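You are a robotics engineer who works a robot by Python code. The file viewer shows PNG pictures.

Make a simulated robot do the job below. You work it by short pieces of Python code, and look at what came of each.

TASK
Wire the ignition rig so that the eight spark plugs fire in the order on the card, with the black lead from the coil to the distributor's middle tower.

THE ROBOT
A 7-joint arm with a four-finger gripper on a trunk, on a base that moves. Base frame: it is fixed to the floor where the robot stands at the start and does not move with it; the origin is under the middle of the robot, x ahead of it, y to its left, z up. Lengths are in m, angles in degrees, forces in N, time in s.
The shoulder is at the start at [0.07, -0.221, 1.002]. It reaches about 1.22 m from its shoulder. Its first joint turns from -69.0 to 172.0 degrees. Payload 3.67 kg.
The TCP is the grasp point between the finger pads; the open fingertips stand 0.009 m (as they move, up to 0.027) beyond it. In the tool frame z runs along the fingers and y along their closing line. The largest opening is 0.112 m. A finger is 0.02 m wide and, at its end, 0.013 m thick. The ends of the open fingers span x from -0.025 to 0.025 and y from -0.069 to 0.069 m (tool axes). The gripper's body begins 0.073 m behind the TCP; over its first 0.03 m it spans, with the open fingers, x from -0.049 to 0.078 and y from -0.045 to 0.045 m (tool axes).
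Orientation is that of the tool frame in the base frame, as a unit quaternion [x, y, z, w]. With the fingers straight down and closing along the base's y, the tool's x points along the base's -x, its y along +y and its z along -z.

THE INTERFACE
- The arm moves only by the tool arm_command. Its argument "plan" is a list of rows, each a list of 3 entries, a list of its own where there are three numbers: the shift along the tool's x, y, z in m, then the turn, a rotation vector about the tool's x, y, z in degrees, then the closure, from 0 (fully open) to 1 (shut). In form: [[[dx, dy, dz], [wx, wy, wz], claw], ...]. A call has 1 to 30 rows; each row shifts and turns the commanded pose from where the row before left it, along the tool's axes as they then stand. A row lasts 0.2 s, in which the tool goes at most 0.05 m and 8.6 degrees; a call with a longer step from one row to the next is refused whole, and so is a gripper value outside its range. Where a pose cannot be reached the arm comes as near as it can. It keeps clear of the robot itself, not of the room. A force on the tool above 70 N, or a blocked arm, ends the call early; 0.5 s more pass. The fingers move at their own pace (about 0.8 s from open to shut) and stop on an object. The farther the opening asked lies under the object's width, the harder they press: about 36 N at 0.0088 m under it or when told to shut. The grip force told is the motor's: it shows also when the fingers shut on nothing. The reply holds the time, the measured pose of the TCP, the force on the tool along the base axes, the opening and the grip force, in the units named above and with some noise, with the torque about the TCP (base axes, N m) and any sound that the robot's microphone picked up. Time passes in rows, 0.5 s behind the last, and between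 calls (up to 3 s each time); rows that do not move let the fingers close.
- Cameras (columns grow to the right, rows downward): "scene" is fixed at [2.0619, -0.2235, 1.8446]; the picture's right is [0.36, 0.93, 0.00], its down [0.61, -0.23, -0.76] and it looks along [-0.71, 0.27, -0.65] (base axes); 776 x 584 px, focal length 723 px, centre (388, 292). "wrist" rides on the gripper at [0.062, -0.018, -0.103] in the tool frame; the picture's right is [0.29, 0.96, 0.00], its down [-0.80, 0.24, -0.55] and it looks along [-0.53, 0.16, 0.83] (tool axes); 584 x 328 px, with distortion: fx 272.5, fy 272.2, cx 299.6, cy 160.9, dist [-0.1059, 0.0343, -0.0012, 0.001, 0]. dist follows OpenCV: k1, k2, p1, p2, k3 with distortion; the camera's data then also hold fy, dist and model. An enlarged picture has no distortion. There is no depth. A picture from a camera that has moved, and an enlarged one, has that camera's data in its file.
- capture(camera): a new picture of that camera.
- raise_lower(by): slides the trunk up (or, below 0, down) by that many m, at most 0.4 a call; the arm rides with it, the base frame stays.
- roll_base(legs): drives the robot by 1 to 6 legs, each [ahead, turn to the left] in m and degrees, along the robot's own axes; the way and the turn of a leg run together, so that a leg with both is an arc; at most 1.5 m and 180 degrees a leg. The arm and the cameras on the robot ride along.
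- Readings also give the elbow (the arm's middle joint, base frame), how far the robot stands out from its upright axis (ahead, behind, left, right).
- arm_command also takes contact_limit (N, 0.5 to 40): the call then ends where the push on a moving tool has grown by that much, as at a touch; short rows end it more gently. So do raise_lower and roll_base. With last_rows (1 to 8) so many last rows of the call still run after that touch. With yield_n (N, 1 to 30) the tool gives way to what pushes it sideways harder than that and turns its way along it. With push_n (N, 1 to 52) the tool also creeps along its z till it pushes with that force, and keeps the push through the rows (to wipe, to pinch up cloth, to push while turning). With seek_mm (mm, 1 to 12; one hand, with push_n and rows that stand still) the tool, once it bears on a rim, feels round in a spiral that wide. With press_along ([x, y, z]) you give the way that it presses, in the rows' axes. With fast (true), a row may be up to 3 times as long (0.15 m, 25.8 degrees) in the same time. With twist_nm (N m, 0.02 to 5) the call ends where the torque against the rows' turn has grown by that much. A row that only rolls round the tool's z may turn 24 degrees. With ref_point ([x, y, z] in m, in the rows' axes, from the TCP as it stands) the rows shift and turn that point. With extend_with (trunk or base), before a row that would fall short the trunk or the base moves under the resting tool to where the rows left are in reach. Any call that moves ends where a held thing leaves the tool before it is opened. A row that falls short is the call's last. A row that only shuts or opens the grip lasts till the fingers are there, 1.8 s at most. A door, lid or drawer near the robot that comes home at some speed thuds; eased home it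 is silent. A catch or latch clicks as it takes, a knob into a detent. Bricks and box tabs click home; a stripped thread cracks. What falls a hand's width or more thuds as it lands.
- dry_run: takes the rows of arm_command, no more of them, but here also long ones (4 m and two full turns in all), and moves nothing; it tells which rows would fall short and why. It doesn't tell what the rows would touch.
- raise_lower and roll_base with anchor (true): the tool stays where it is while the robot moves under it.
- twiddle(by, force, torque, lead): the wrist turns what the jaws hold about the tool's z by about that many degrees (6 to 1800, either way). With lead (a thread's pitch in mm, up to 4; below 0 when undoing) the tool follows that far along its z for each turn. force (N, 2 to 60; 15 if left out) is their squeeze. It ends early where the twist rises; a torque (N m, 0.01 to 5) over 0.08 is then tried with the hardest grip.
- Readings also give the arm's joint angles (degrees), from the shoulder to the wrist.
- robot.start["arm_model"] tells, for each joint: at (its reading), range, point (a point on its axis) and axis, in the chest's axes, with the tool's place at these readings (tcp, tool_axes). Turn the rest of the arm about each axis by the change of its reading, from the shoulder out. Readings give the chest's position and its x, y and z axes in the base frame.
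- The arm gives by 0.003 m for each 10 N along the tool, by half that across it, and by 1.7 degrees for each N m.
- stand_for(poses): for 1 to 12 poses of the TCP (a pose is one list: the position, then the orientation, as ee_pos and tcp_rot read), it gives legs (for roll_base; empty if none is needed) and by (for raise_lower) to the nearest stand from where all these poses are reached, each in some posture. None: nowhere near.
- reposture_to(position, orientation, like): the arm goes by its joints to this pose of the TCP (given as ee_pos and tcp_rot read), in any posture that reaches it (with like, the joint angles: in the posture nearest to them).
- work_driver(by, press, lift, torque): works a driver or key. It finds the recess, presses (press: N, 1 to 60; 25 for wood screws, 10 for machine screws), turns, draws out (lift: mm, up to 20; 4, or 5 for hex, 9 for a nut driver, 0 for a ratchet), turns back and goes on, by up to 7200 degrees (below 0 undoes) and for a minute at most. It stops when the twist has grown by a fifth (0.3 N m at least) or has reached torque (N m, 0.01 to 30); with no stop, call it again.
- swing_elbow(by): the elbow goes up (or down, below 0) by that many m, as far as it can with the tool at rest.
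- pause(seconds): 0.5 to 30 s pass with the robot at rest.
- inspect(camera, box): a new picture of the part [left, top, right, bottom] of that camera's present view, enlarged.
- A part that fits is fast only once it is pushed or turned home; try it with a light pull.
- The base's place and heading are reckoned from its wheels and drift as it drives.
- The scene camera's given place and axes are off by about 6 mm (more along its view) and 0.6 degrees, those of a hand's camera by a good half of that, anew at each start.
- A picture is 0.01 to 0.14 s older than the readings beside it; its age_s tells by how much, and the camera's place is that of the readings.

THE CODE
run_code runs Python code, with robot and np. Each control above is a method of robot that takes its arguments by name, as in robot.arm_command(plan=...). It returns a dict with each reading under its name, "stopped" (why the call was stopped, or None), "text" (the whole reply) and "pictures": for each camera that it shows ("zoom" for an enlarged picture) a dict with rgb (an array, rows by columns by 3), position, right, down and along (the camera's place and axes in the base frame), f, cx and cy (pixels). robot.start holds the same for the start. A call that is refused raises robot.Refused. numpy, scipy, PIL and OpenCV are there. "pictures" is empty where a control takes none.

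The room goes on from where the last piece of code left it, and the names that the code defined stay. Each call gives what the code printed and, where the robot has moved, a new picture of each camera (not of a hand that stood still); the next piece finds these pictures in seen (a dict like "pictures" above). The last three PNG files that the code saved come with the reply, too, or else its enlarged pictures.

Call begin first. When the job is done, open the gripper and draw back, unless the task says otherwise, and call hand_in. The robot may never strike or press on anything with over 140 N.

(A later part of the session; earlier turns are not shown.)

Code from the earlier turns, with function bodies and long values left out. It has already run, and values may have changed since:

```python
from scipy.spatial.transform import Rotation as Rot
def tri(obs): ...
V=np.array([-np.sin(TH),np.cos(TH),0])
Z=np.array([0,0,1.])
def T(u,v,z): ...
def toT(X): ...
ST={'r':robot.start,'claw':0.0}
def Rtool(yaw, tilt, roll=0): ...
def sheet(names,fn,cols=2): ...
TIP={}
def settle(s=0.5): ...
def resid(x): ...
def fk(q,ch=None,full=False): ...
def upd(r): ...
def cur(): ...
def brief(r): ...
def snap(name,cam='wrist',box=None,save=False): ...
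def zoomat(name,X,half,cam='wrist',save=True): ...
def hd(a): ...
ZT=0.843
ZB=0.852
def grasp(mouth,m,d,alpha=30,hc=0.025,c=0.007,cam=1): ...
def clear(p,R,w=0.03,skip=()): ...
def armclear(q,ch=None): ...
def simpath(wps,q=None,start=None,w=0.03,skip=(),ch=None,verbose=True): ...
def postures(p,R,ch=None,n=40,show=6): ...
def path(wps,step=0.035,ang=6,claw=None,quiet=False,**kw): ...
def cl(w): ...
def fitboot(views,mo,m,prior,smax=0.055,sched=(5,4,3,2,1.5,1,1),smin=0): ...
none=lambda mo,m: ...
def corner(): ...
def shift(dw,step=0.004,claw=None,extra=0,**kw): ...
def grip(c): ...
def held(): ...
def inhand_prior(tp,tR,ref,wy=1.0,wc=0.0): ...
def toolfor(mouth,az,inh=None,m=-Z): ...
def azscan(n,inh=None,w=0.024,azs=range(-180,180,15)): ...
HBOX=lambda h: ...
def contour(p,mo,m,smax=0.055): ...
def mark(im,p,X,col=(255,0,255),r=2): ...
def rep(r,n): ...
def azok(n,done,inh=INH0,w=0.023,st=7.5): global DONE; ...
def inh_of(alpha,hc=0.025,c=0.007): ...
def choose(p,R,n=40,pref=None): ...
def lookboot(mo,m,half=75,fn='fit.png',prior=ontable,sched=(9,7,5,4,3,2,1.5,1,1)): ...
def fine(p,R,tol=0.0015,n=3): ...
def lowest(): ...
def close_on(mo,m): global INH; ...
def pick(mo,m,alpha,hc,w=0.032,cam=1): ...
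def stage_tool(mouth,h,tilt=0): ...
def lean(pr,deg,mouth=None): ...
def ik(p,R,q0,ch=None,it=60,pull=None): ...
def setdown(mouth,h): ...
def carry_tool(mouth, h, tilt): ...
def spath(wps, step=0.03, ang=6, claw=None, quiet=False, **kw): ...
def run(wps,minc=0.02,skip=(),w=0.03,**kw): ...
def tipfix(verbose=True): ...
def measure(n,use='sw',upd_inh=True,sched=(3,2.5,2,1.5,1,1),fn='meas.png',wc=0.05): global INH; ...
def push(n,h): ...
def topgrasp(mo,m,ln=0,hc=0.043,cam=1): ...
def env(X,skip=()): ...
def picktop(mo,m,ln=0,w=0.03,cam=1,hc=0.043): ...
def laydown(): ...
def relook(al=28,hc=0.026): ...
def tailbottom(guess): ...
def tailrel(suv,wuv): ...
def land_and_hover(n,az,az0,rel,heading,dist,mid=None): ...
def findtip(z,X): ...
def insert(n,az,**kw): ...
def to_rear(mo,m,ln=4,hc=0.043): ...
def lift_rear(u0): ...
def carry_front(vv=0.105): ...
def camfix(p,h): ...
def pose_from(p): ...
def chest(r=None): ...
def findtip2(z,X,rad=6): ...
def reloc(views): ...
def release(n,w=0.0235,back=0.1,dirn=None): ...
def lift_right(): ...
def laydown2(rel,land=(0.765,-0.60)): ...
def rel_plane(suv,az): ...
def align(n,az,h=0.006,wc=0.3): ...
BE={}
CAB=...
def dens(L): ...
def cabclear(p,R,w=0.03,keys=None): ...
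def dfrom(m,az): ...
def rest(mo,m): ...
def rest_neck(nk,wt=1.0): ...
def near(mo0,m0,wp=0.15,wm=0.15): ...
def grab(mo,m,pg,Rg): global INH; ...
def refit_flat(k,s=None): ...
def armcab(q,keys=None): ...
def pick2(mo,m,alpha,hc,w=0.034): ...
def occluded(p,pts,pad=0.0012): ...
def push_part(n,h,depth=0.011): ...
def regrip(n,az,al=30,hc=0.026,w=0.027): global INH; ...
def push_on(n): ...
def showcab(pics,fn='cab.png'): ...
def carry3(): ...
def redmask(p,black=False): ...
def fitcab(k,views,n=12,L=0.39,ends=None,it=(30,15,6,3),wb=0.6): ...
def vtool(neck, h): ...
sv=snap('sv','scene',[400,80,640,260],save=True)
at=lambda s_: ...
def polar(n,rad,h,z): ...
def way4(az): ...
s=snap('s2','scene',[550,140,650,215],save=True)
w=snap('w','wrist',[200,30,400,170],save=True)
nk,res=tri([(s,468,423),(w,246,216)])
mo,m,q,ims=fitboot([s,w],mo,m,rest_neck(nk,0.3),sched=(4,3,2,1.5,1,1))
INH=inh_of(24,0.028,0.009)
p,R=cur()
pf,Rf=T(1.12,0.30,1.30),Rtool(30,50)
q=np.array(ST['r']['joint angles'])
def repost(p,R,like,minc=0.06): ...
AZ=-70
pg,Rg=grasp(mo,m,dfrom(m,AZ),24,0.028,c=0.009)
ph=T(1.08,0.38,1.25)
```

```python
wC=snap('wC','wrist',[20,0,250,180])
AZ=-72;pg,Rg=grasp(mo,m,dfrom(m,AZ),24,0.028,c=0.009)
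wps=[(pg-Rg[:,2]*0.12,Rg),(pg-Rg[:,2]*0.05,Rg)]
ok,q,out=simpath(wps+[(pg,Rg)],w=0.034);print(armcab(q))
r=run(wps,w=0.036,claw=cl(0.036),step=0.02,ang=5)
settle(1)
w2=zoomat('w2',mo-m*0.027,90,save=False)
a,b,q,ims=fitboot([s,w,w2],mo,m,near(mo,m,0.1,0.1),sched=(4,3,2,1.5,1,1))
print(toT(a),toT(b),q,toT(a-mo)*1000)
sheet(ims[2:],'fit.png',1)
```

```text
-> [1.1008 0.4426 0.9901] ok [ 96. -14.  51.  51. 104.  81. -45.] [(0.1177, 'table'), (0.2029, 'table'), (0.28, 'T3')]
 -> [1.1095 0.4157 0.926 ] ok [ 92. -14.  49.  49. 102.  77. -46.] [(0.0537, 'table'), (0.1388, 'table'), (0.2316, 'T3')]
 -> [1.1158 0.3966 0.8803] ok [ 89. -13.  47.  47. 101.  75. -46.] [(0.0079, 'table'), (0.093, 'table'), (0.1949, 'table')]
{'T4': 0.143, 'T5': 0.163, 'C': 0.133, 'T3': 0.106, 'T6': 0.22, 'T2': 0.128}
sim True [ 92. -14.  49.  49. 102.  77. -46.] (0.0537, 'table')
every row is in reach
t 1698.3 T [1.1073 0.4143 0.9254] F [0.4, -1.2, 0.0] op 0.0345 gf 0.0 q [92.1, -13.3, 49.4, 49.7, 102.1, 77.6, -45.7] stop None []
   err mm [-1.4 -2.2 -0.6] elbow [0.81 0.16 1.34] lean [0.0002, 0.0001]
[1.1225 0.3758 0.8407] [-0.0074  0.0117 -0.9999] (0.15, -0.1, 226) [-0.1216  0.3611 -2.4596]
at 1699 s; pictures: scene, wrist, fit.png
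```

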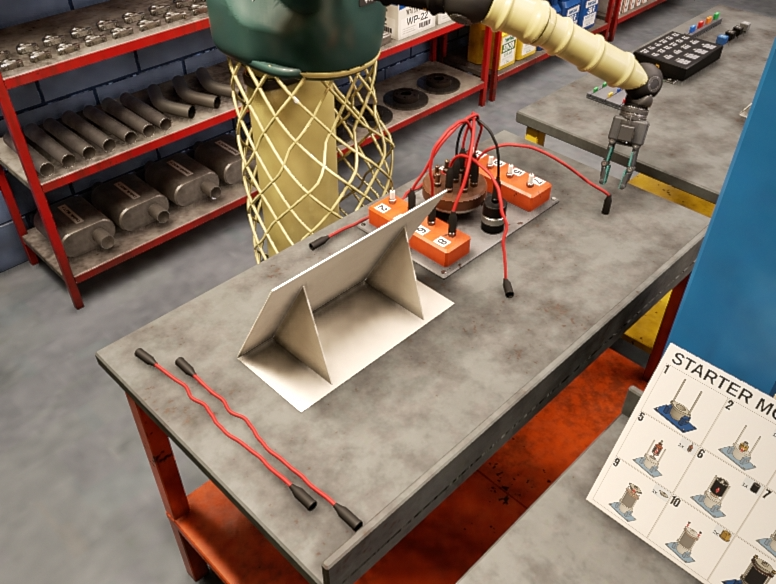

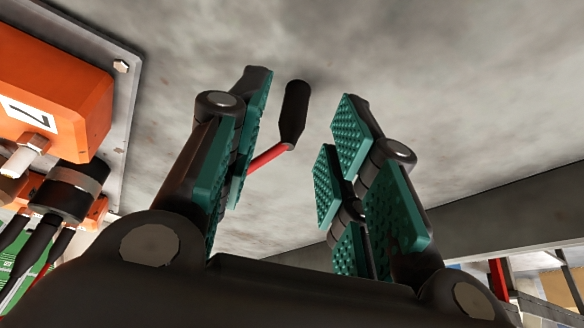

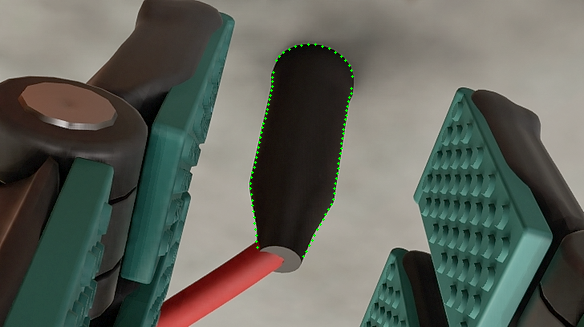

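```python
mo,m=a,b;pg,Rg=grasp(mo,m,dfrom(m,AZ),24,0.028,c=0.009)
print(clear(pg,Rg,0.034))
spath([(pg-Rg[:,2]*0.045,Rg)],step=0.004,ang=2,quiet=True);settle(0.5)
ok=grab(mo,m,pg,Rg);print(ok,INH)
fitcab('T3',[sv,wC]);fitcab('T2',[sv,wC]);showcab([sv,wC])
```

```text
((0.0057, 'table'), (0.0919, 'table'))
t 1705.0 T [1.117  0.3967 0.878 ] F [0.5, 0.7, 0.4] op 0.0345 gf 0.1 q [88.4, -12.5, 48.3, 47.5, 100.3, 74.3, -46.4] stop None []
   err mm [ 1.   0.6 -0. ] elbow [0.81 0.15 1.31] lean [0.0002, 0.0001]
off [ 0.8394  0.6239 -0.0168]
grip 0.0192 35.4 [0.17, -0.9, 1.69]
before [-0.0051 -0.001   0.0427] [ 0.402  -0.0059  0.9156]
True (array([-0.0051,  0.    ,  0.0427]), array([0.402 , 0.    , 0.9156]))
T3 [(0.869, 0.158, 0.996), (0.874, 0.159, 1.029), (0.881, 0.158, 1.062), (0.876, 0.151, 1.094), (0.882, 0.128, 1.114), (0.901, 0.103, 1.124), (0.902, 0.072, 1.123), (0.89, 0.049, 1.104), (0.875, 0.036, 1.079), (0.861, 0.023, 1.052), (0.855, 0.008, 1.024), (0.854, -0.011, 0.997), (0.844, -0.03, 0.972)] len 0.391
T2 [(0.833, 0.158, 0.996), (0.837, 0.158, 1.028), (0.844, 0.156, 1.059), (0.858, 0.148, 1.087), (0.877, 0.131, 1.107), (0.896, 0.109, 1.119), (0.916, 0.085, 1.113), (0.929, 0.062, 1.097), (0.937, 0.047, 1.07), (0.947, 0.031, 1.043), (0.958, 0.01, 1.021), (0.966, -0.011, 0.997), (0.968, -0.03, 0.972)] len 0.384
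at 1707 s; pictures: scene, wrist, grab.png, cab.png
```

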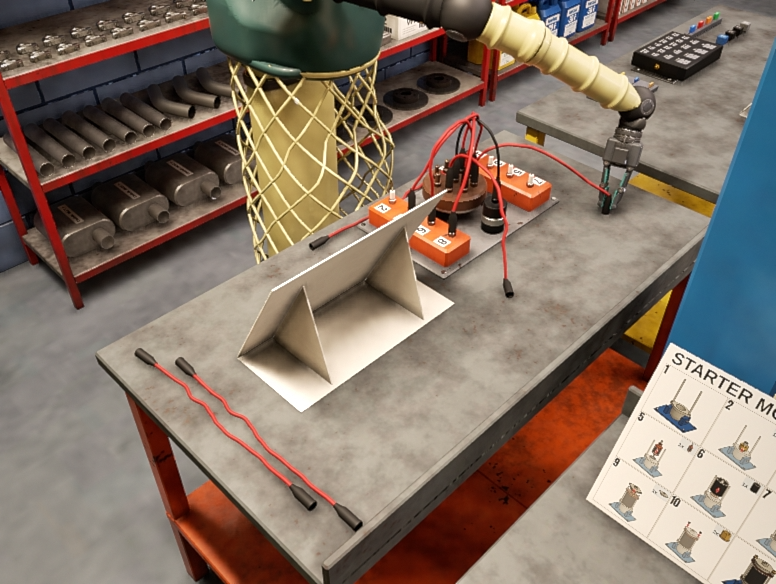

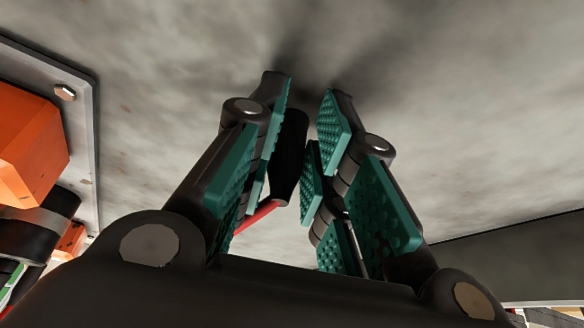

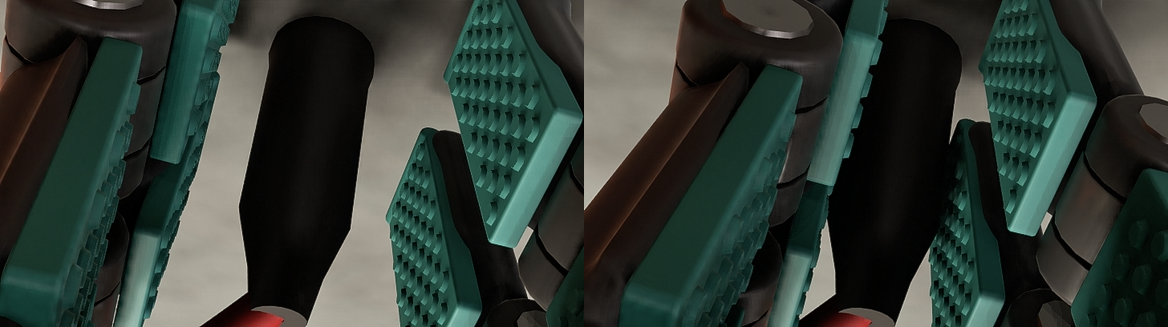

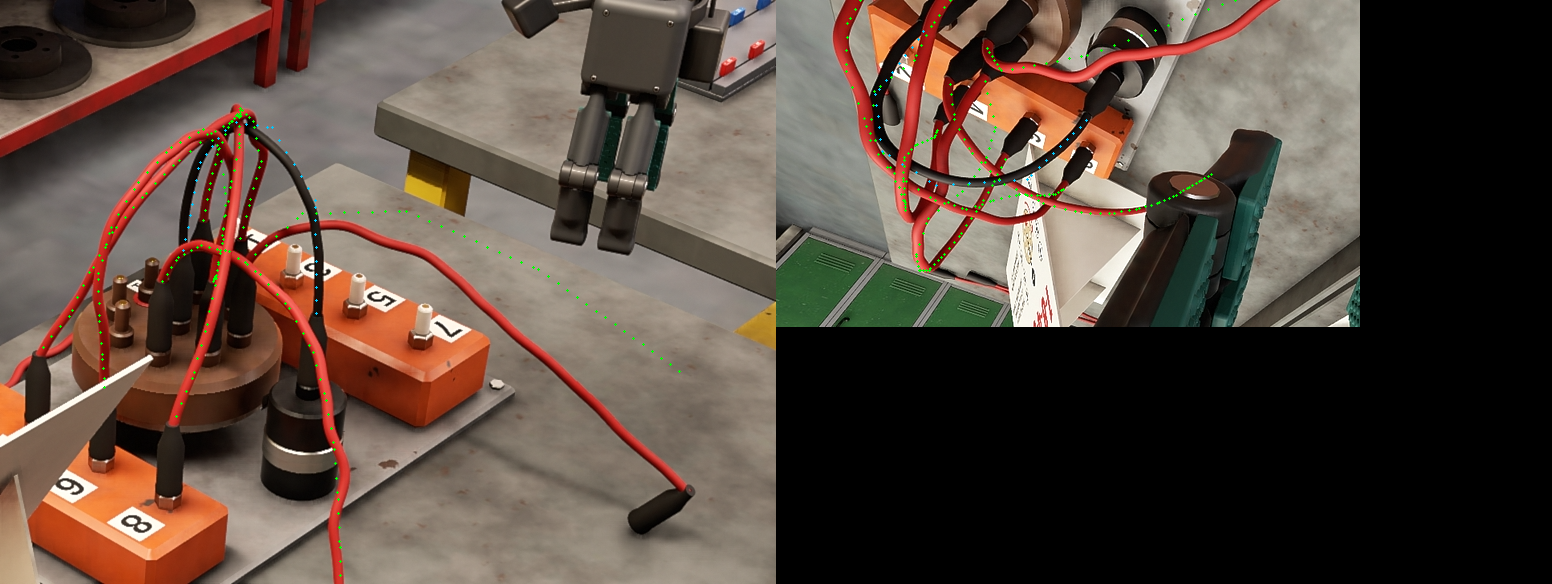

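```python
p,R=cur();AZ=-70
W=[(p+Z*0.05-hd(47)*0.005,R),toolfor(T(1.03,0.40,1.0),-75),toolfor(T(0.90,0.41,1.04),-75),toolfor(T(0.825,0.37,1.03),-70),toolfor(TIP['P3']+Z*0.05+hd(110)*0.01,AZ),toolfor(TIP['P3']+Z*0.02,AZ)]
r=run(W,minc=0.005,w=0.02,step=0.012,ang=3,contact_limit=5)
settle(1.5);a,b=measure('P3');s2=snap('s2','scene',[380,50,620,230],save=True)
```

```text
sim True [112.   4.  49. 111.  95.  70. -11.] (0.0388, 'P3')
every row is in reach
t 1731.7 T [0.8362 0.2802 0.9957] F [-0.3, 0.4, -0.8] op 0.0192 gf 36.1 q [113.0, 2.9, 48.1, 111.1, 96.0, 68.8, -10.6] stop None []
   err mm [-1.6 -0.7  1.1] elbow [0.81 0.01 1.53] lean [0.0002, 0.0]
tipfix ['P1', 'P3'] dx [-0.32 -0.25  0.37] res 0.15
inhand [-4.2  0.6 39.3] alpha 24.4 by 0.008 (0.11, 0.02, 62)
mouth-tip (u,v,z) mm [-2.2  2.  24.3] axis [ 0.004  0.012 -1.   ]
at 1734 s; pictures: scene, wrist, meas.png, s2.png
```

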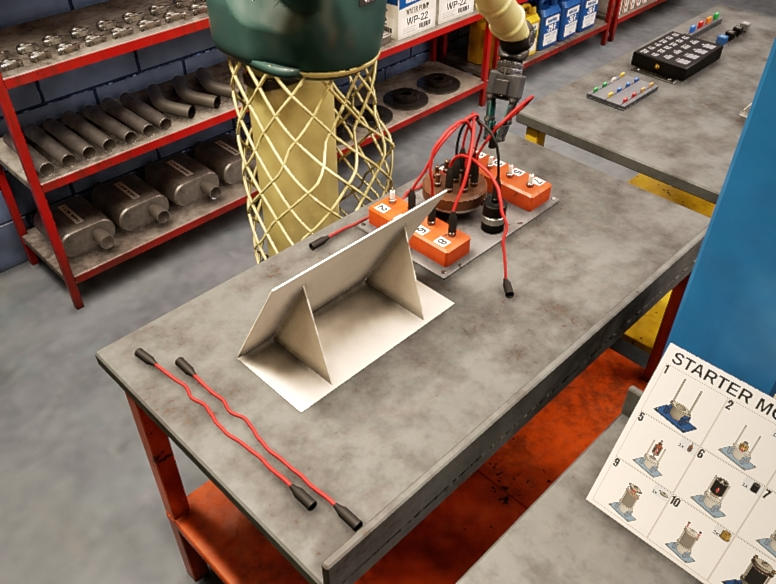

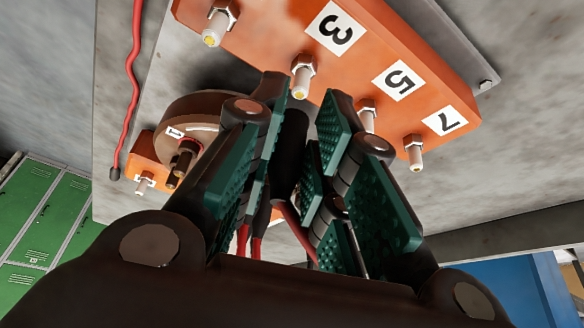

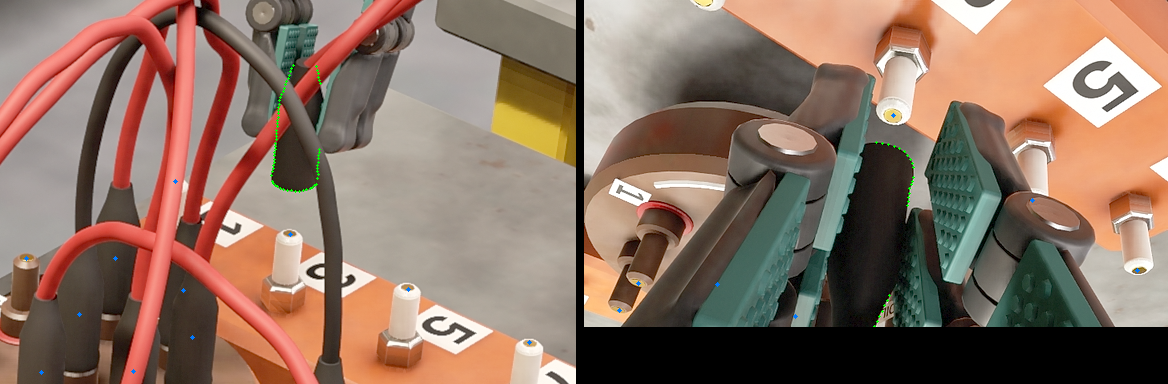

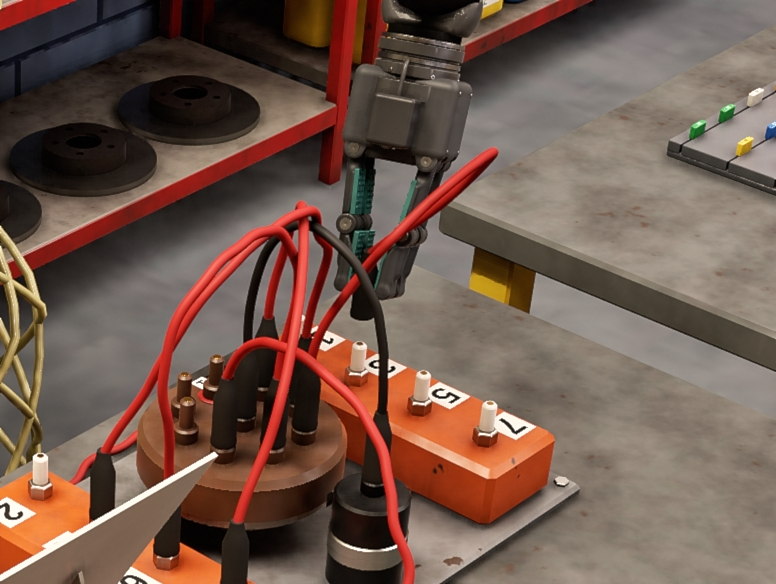

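```python
ok=insert('P3',AZ,w=0.03,back=0.1)
```

```text
tipfix ['P1'] dx [-1.63 -1.28  1.09] res 0.11
inhand [-4.3  0.4 39.6] alpha 24.8 by 0.003 (0.18, 0.05, 74)
mouth-tip (u,v,z) mm [-0.   1.   5.7] axis [-0.004  0.006 -1.   ]
mouth-tip [ 0.4  1.5 -5.3] F [0.  0.4 0.2] op 0.0192 []
mouth-tip [ 1.5  1.5 -8.3] F [1.2 2.2 2.1] op 0.0192 []
mouth-tip [ 0.8  1.4 -9.5] F [0.4 1.  4.4] op 0.0192 []
mouth-tip [  0.5   2.2 -12.6] F [ 1.2 -0.7  3. ] op 0.0192 []
mouth-tip [  1.    2.2 -14.7] F [-0.   0.2  3.6] op 0.0192 []
mouth-tip [  0.3   1.  -17. ] F [-0.2 -0.8  7.8] op 0.0192 []
mouth-tip [  0.3   1.  -17.5] F [-2.   1.  10.2] op 0.0192 []
mouth-tip [  0.8   1.2 -17.7] F [-0.5 -0.9 12. ] op 0.0192 []
mouth-tip [  1.4   0.9 -18.9] F [0.9 0.5 9.6] op 0.0192 []
mouth-tip [  0.9   0.7 -21.1] F [-0.5 -0.3 10.1] op 0.0192 ['heard: snap']
pull test mouth-tip [  0.2   1.4 -21.1] F [ 0.  -0.4 -5.8] op 0.0192 []
mouth-tip [  0.2   1.3 -21.1] F [-0.9  0.2  0. ] op 0.0192 []
mouth-tip [-6.2 14.3 10.4] F [-0.4  0.6  0.2] op 0.03 []
INSERTED P3
at 1766 s; pictures: scene, wrist, meas.png, s.png, s2.png
```

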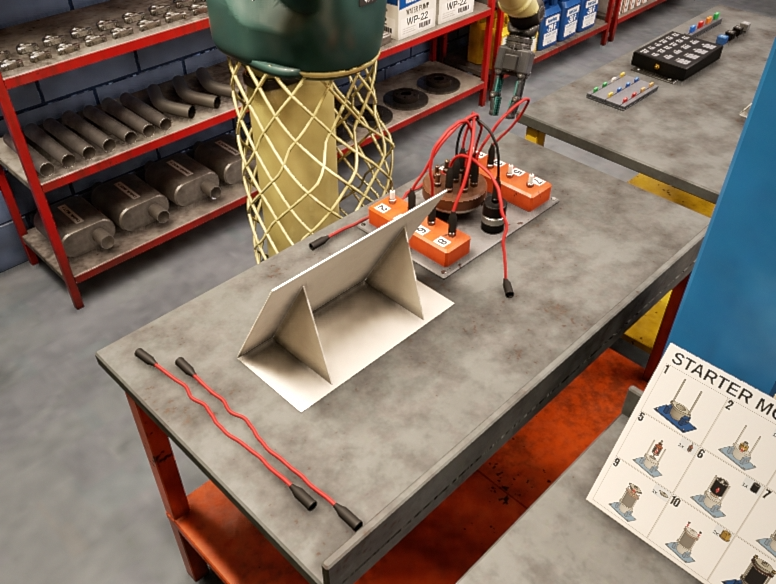

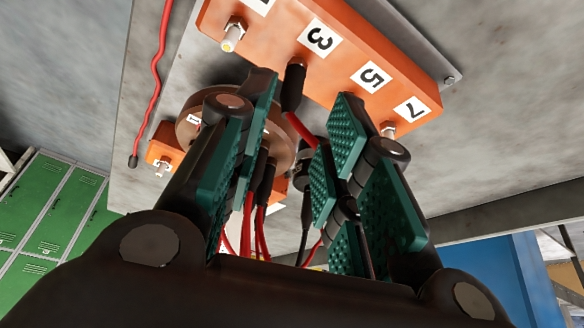

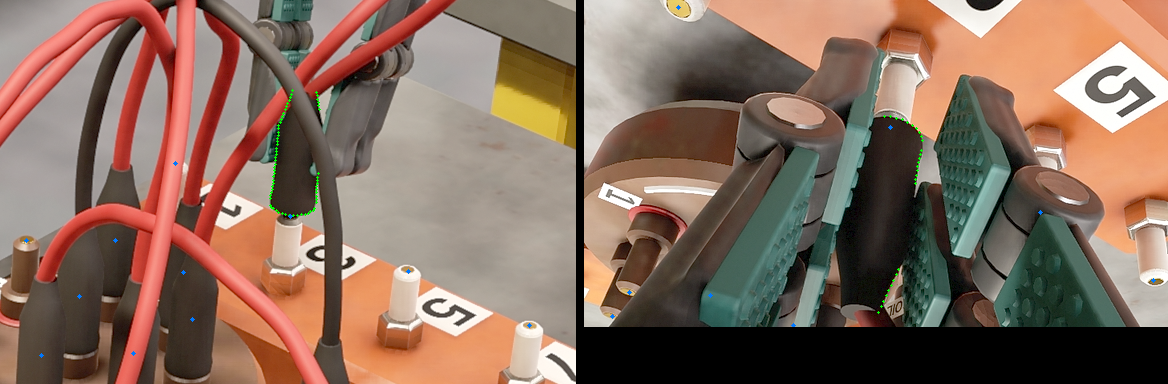

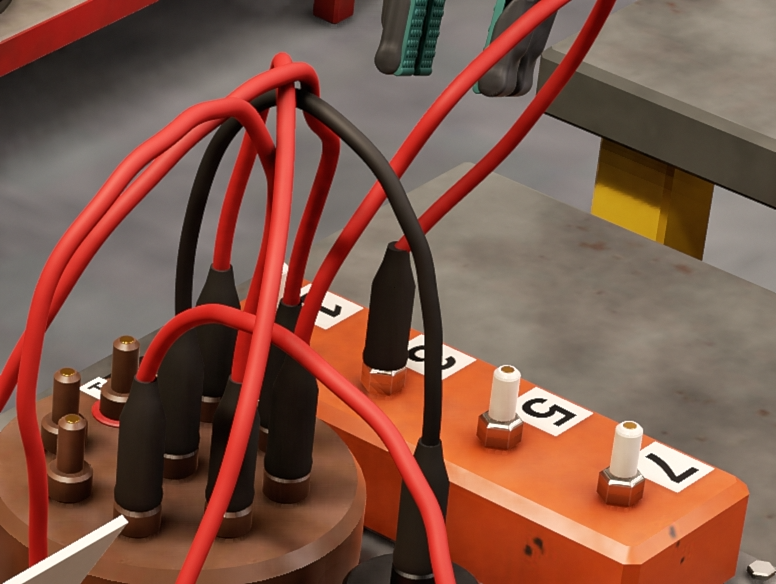

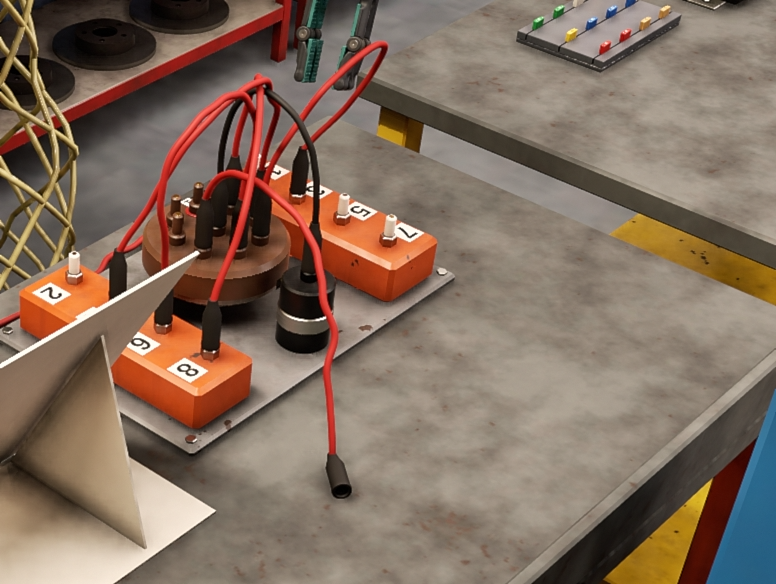

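```python
p,R=cur()
r=run([(p-R[:,2]*0.1+V*0.02,R),(T(0.90,0.33,1.30),Rtool(-90,15))],step=0.02,w=0.1,claw=cl(0.1),contact_limit=5);settle(1.5)
wA=snap('wA','wrist',None,save=True)
r=run([(T(1.08,0.26,1.30),Rtool(-160,15))],step=0.025,w=0.1);settle(1.5)
wB=snap('wB','wrist',None,save=True);sv=snap('sv','scene',[390,70,590,220],save=True)
```

```text
sim True [127.  10.  64.  97. 122.  86. -15.] (0.1077, 'P3')
every row is in reach
t 1778.6 T [0.9007 0.3303 1.2998] F [-0.3, 0.8, 0.6] op 0.1004 gf 0.0 q [126.7, 10.2, 64.7, 96.7, 121.6, 86.2, -15.5] stop None []
   err mm [ 0.5  0.6 -0.2] elbow [ 0.74 -0.05  1.65] lean [0.0002, -0.0001]
sim True [121.   8.  53.  66. 138.  91.  24.] (0.3069, 'coil')
every row is in reach
t 1784.0 T [1.0783 0.2624 1.2986] F [0.2, -0.3, -0.2] op 0.1004 gf 0.1 q [120.9, 7.9, 52.4, 66.0, 138.3, 91.2, 24.0] stop None []
   err mm [-2.5  1.5 -1.4] elbow [ 0.77 -0.03  1.59] lean [0.0003, -0.0001]
at 1786 s; pictures: scene, wrist, wA.png, wB.png, sv.png
```

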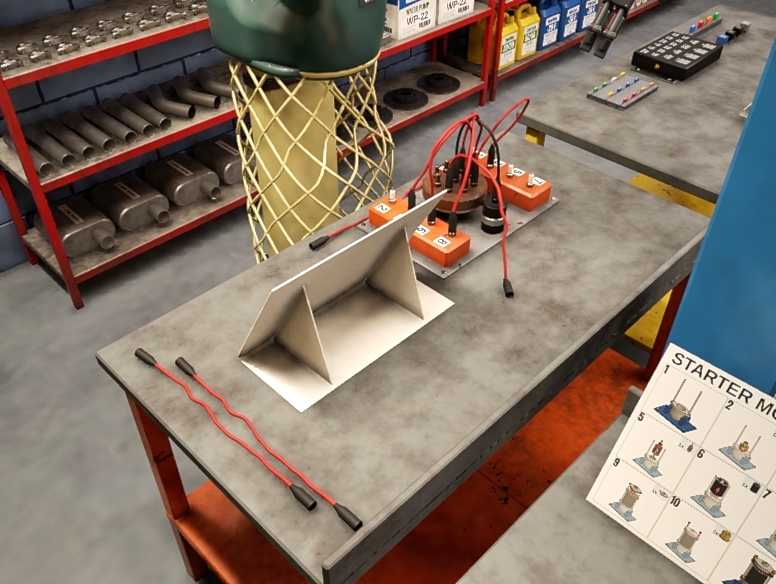

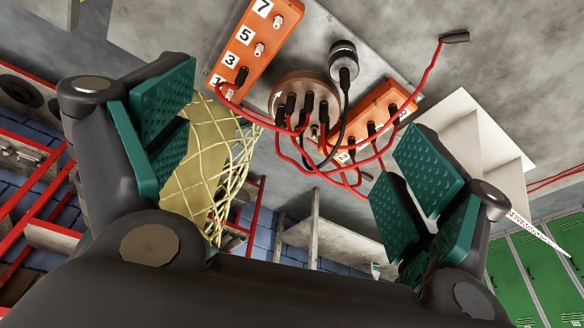

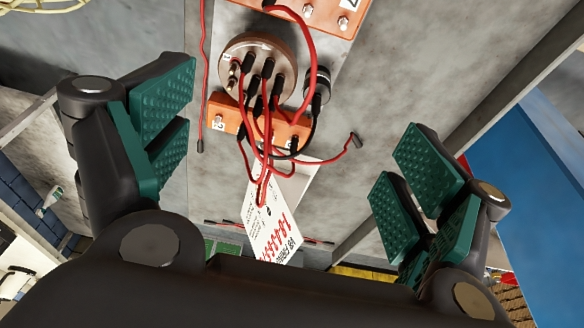

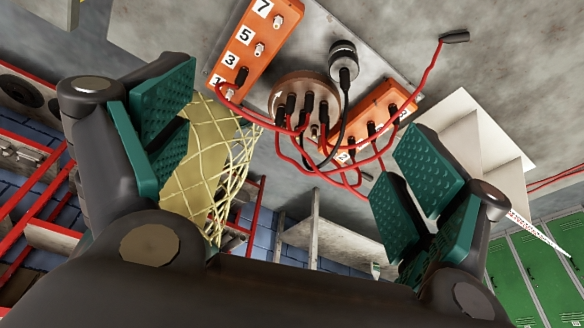

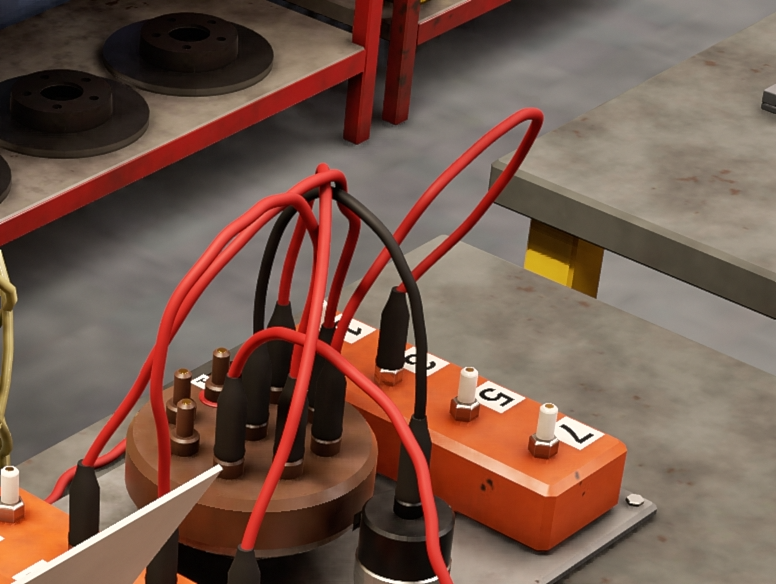

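```python
X,res=tri([(sv,538,118),(wA,312,45)]);print(toT(X),res)
CAB['T4']=[(0.894,0.133,0.996),(0.915,0.17,1.07),(0.935,0.22,1.115),(0.93,0.27,1.11),(0.895,0.295,1.05),(0.845,0.26,0.968)]
fitcab('T4',[sv,wA,wB]);fitcab('T3',[sv,wA,wB]);fitcab('T2',[sv,wA,wB]);fitcab('T6',[sv,wA,wB])
showcab([sv,wA,wB])
```

```text
[0.9137 0.2897 1.1006] [0.0003, 0.0003]
T4 [(0.894, 0.133, 0.996), (0.9, 0.141, 1.03), (0.911, 0.154, 1.06), (0.921, 0.17, 1.089), (0.926, 0.198, 1.107), (0.927, 0.23, 1.117), (0.926, 0.262, 1.115), (0.916, 0.285, 1.098), (0.901, 0.295, 1.072), (0.888, 0.295, 1.044), (0.875, 0.288, 1.015), (0.859, 0.277, 0.99), (0.845, 0.26, 0.968)] len 0.391
T3 [(0.869, 0.158, 0.996), (0.875, 0.157, 1.03), (0.883, 0.153, 1.063), (0.877, 0.149, 1.097), (0.884, 0.124, 1.116), (0.905, 0.102, 1.125), (0.91, 0.068, 1.126), (0.894, 0.044, 1.109), (0.877, 0.032, 1.082), (0.865, 0.024, 1.052), (0.861, 0.005, 1.024), (0.857, -0.019, 1.001), (0.844, -0.03, 0.972)] len 0.404
T2 [(0.833, 0.158, 0.996), (0.836, 0.16, 1.03), (0.844, 0.156, 1.062), (0.863, 0.146, 1.087), (0.876, 0.127, 1.106), (0.896, 0.109, 1.12), (0.916, 0.087, 1.114), (0.936, 0.063, 1.101), (0.951, 0.04, 1.083), (0.96, 0.019, 1.058), (0.966, 0.002, 1.032), (0.967, -0.013, 1.001), (0.968, -0.03, 0.972)] len 0.391
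T6 [(0.868, 0.072, 0.996), (0.885, 0.064, 1.022), (0.909, 0.057, 1.039), (0.939, 0.053, 1.05), (0.972, 0.051, 1.051), (1.002, 0.046, 1.038), (1.028, 0.038, 1.02), (1.048, 0.028, 0.997), (1.065, 0.02, 0.971), (1.078, 0.012, 0.942), (1.089, -0.0, 0.913), (1.101, -0.009, 0.883), (1.113, -0.013, 0.852)] len 0.391
at 1786 s; pictures: cab.png
```

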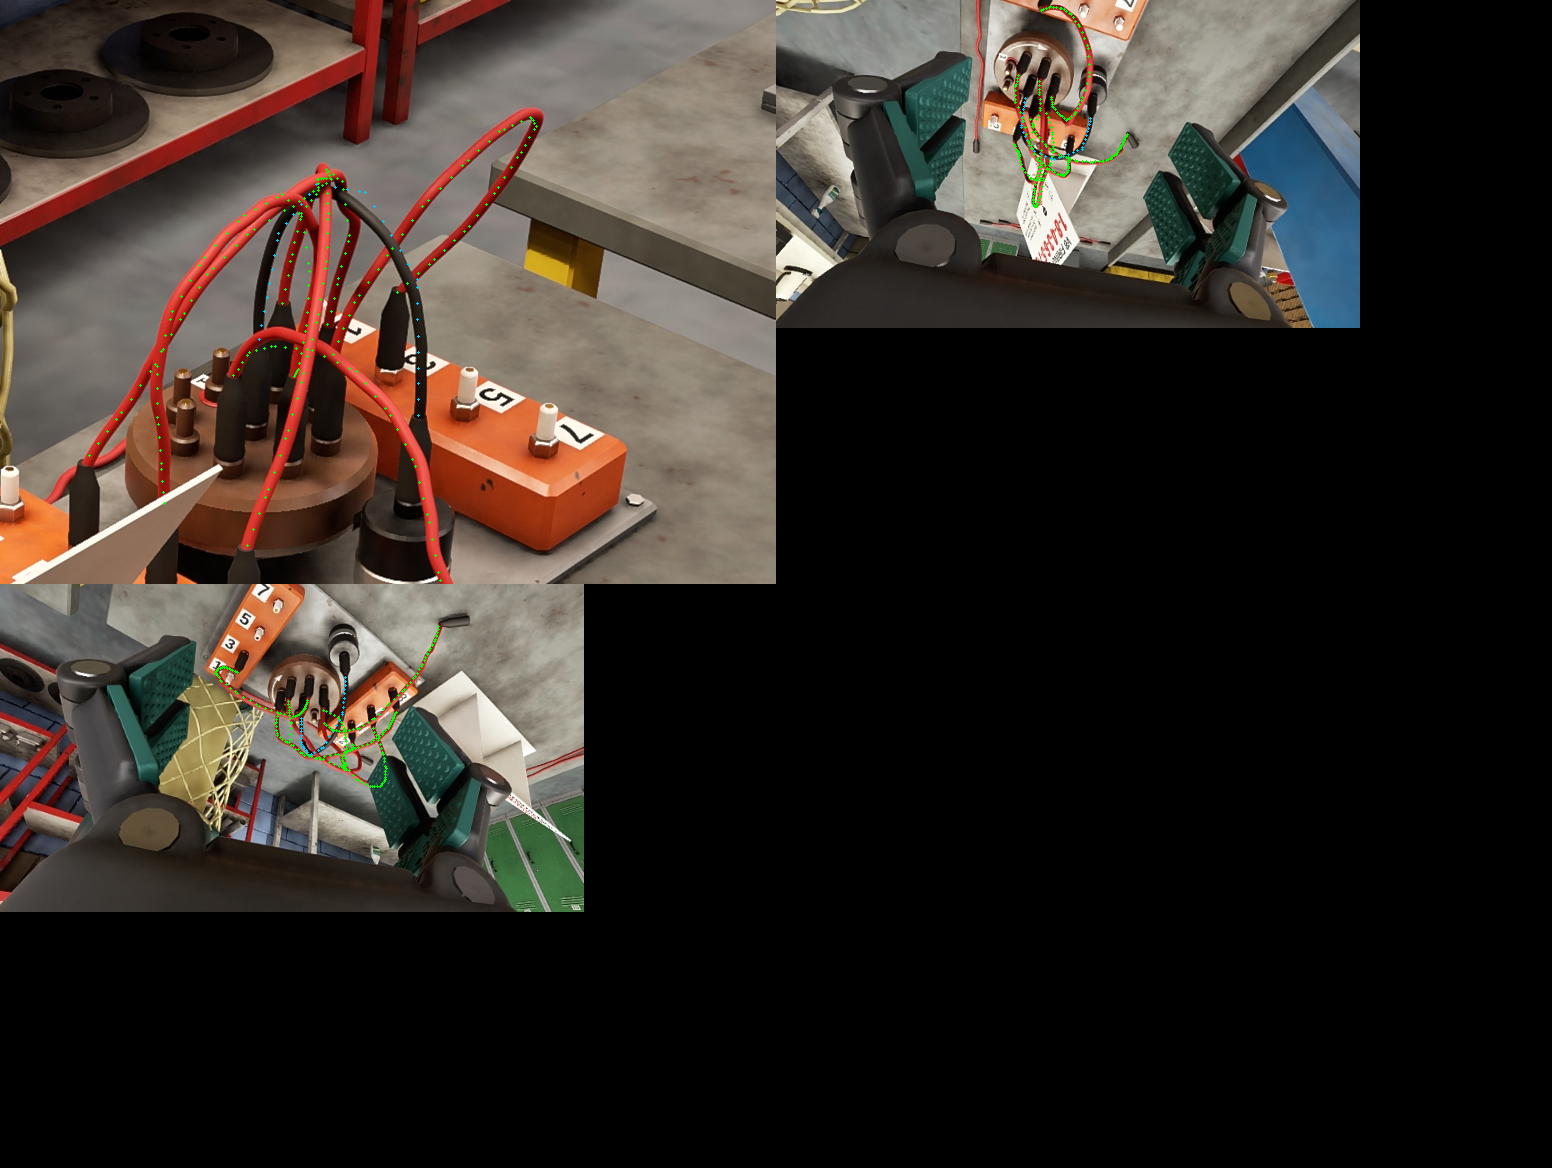

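```python
INH=inh_of(55,0.034)
for az in (-85,-95,-105,-115):
    print(az,[cabclear(*toolfor(TIP['P5']+Z*h,az),0.02,['T4'])['T4'] for h in (-0.023,0.006,0.02)],clear(*toolfor(TIP['P5']-Z*0.02,az),0.028,('P5','bankL')))
    postures(*toolfor(TIP['P5'],az),n=25,show=2)
mo=T(1.1515,-0.049,ZB);m=hd(-43)
pg,Rg=topgrasp(mo,m,0,0.031,1);print(cabclear(pg,Rg,0.03,['T6']),clear(pg,Rg,0.03))
ok,q,out=simpath([(pg+Z*0.25,Rg),(pg+Z*0.07,Rg),(pg,Rg)]);print(armcab(q))
r=run([(pg+Z*0.27,Rg),(pg+Z*0.08,Rg)],step=0.025,w=0.04,claw=cl(0.04))
mo,m=lookboot(mo,m)
```

```text
-85 [0.021, 0.003, -0.002] ((0.0028, 'bankL'), (0.0694, 'bankL'))
    [ 98.  -6.  49.  86.  96. 104.  -7.] m11 elbow [0.83 0.1  1.39] (0.167, 'P3')
    [111. -22.  28.  86. 118.  83. -14.] m1 elbow [0.77 0.23 1.49] (0.1873, 'P3')
-95 [0.027, 0.01, 0.002] ((0.0028, 'bankL'), (0.0694, 'bankL'))
    [ 90.  -1.  59.  81.  94. 114.  -2.] m1 elbow [0.84 0.06 1.33] (0.1553, 'P3')
    [110. -22.  26.  81. 127.  85. -13.] m1 elbow [0.77 0.23 1.48] (0.1905, 'bankL')
-105 [0.033, 0.016, 0.008] ((0.0028, 'bankL'), (0.0637, 'bankL'))
    [103. -13.  37.  77. 121.  97.  -4.] m10 elbow [0.81 0.15 1.43] (0.1866, 'bankL')
    [ 92.  -2.  56.  77. 103. 112.   2.] m3 elbow [0.83 0.07 1.34] (0.1642, 'P3')
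-115 [0.038, 0.021, 0.013] ((0.0028, 'bankL'), (0.0584, 'bankL'))
    [104. -16.  30.  73. 133.  95.  -4.] m7 elbow [0.8  0.17 1.44] (0.1792, 'bankL')
    [ 90.  -1.  58.  73. 107. 114.   7.] m1 elbow [0.84 0.06 1.33] (0.1661, 'P3')
{'T6': 0.023} ((0.004, 'table'), (0.0713, 'card'))
 -> [ 1.1471 -0.0449  1.118 ] ok [120.  27.  31.  77. 132.  60.  68.] [(0.0821, 'card'), (0.1057, 'card'), (0.207, 'card')]
 -> [ 1.1471 -0.0449  0.938 ] ok [107.  24.  30.  72. 130.  49.  69.] [(0.074, 'table'), (0.0713, 'card'), (0.0668, 'card')]
 -> [ 1.1471 -0.0449  0.868 ] ok [101.  23.  30.  68. 130.  46.  68.] [(0.004, 'table'), (0.0713, 'card'), (0.0296, 'card')]
{'T4': 0.248, 'T5': 0.106, 'C': 0.184, 'T3': 0.161, 'T6': 0.112, 'T2': 0.131}
sim True [108.  25.  30.  73. 130.  50.  69.] (0.0713, 'card')
every row is in reach
t 1791.6 T [ 1.1505 -0.0469  0.9507] F [-0.2, -0.8, 0.3] op 0.04 gf 0.0 q [107.6, 24.5, 30.1, 72.3, 129.9, 49.8, 68.2] stop None []
   err mm [ 3.9 -0.4  2.7] elbow [ 0.79 -0.18  1.46] lean [0.0004, -0.0001]
boot [ 1.1524 -0.0499  0.8521] heading -42.2 mz -0.00 (0.1, -0.09, 86) moved mm [ 0.8703 -0.853   0.0672]
at 1793 s; pictures: scene, wrist, fit.png
```

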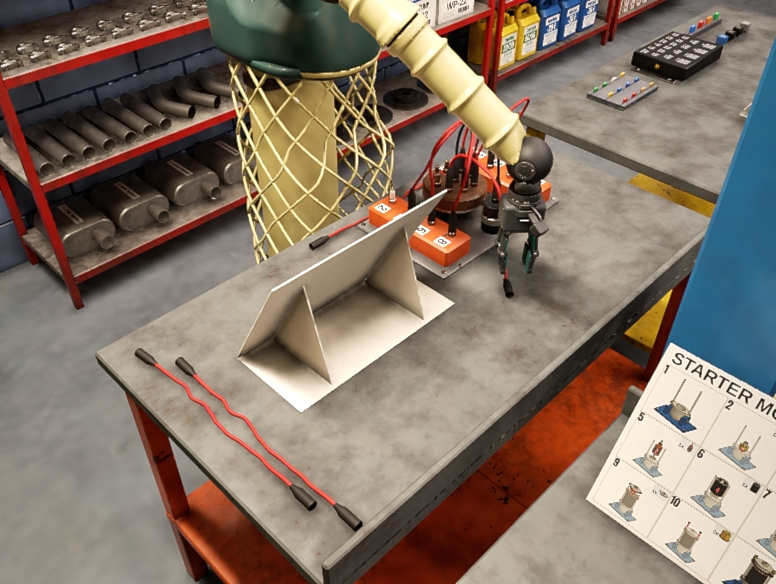

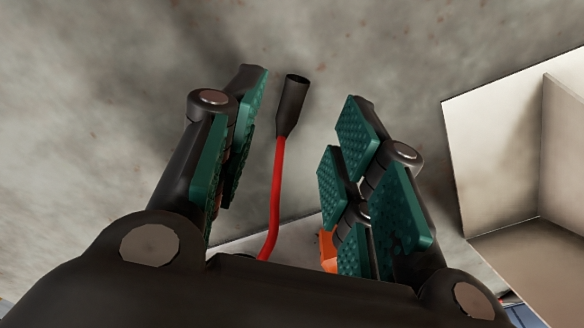

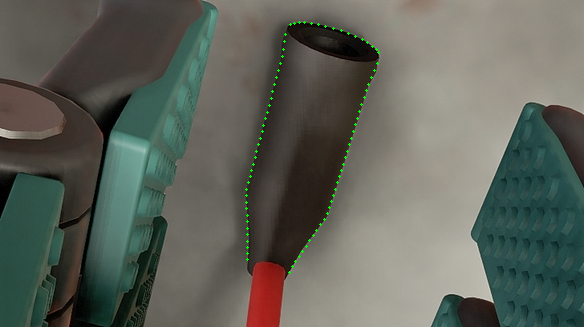

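```python
r=upd(robot.swing_elbow(by=0.035));print(toT(r['elbow']),r['joint angles'])
m[2]=0;m/=np.linalg.norm(m);mo[2]=ZB
pg,Rg=topgrasp(mo,m,0,0.031,1);ok,q,out=simpath([(pg,Rg)]);print(armcab(q))
if ok and out[0][2][0]>0.04:
    ok=picktop(mo,m,0,0.03,cam=1,hc=0.031);print(ok,INH,toT(ST['r']['elbow']),ST['r']['joint angles'])
```

```text
[ 0.7992 -0.1309  1.4942] [111.1, 17.2, 17.2, 72.5, 147.3, 43.9, 59.3]
 -> [ 1.1479 -0.0458  0.868 ] ok [104.  16.  18.  68. 147.  41.  58.] [(0.004, 'table'), (0.0711, 'card'), (0.0386, 'card')]
{'T4': 0.242, 'T5': 0.106, 'C': 0.18, 'T3': 0.155, 'T6': 0.113, 'T2': 0.131}
at 1794 s; pictures: scene, wrist
```

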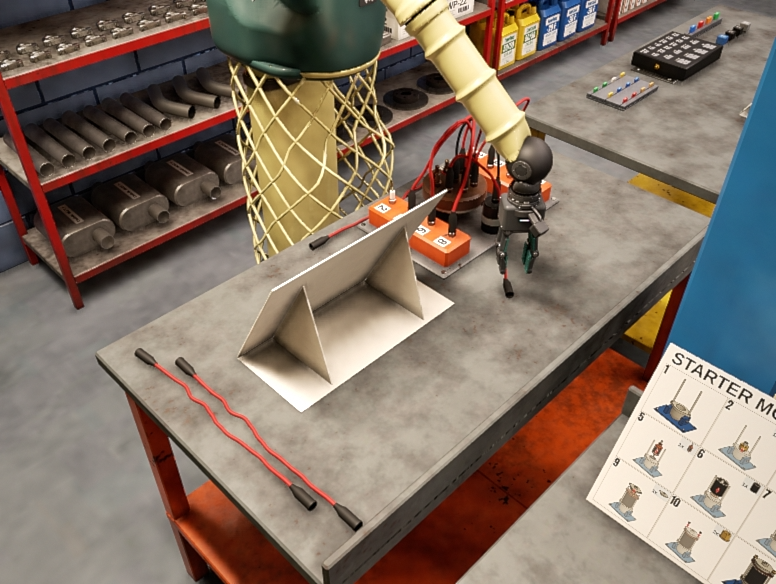

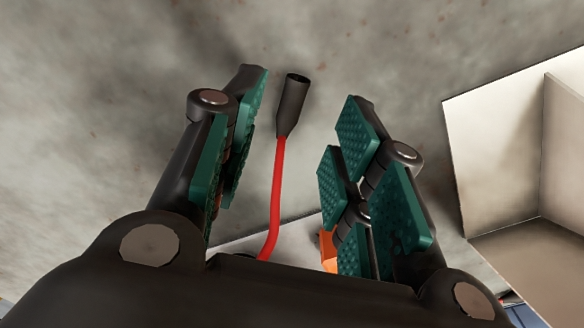

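```python
ok=picktop(mo,m,0,0.03,cam=1,hc=0.031);print(ok,INH,toT(ST['r']['elbow']),ST['r']['joint angles'])
def vtool1(neck,h):
    R=Rtool(h+180,0);return neck+hd(h)*0.052-R@INH[0],R
if ok:
    p,R=cur()
    wps=[(p+Z*0.02,R),vtool1(T(1.178,0.028,0.875),-28),vtool1(T(1.18,0.028,0.866),-28)]
    r=run(wps,minc=0.003,w=0.02,step=0.008,ang=4,contact_limit=4)
    if r:
        r=shift(-Z*0.018,step=0.0015,contact_limit=3);settle();mo,m=held();print(toT(mo))
        shift(Z*0.001);grip(cl(0.03));settle(1);shift(Z*0.06,step=0.008);settle(1)
        mo[2]=ZB;m[2]=0;mo,m=lookboot(mo,m/np.linalg.norm(m));wv=snap('wv','wrist',[200,60,380,270]);sv=snap('sv','scene',[420,130,620,320],save=True)
```

```text
pre err [ 1.135  -0.8802  0.8822]
touch z 0.8478 [0.01, -0.17, 0.04] off [ 0.2029 -0.3949  0.7745]
grip 0.0183 35.8 [0.12, 0.19, 0.16]
INH (array([0.0057, 0.    , 0.0169]), array([ 1.    ,  0.    , -0.0015]))
True (array([0.0057, 0.    , 0.0169]), array([ 1.    ,  0.    , -0.0015])) [ 0.8142 -0.1427  1.4206] [101.9, 19.2, 23.0, 67.4, 139.3, 43.0, 62.1]
sim True [ 95.  14.  30.  50. 140.  53.  46.] (0.0189, 'table')
every row is in reach
t 1809.6 T [1.2193 0.0058 0.8814] F [-0.4, 0.0, 0.4] op 0.0183 gf 35.1 q [94.9, 14.2, 30.9, 50.1, 138.7, 53.6, 45.9] stop None []
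   err mm [-1.2 -1.1 -1.5] elbow [ 0.83 -0.09  1.37] lean [0.0004, -0.0003]
[1.2269 0.0022 0.8503]
boot [1.2227 0.0031 0.8521] heading -27.5 mz -0.00 (0.1, -0.08, 86) moved mm [-4.265   0.9343  0.0664]
at 1819 s; pictures: scene, wrist, fit.png, sv.png
```

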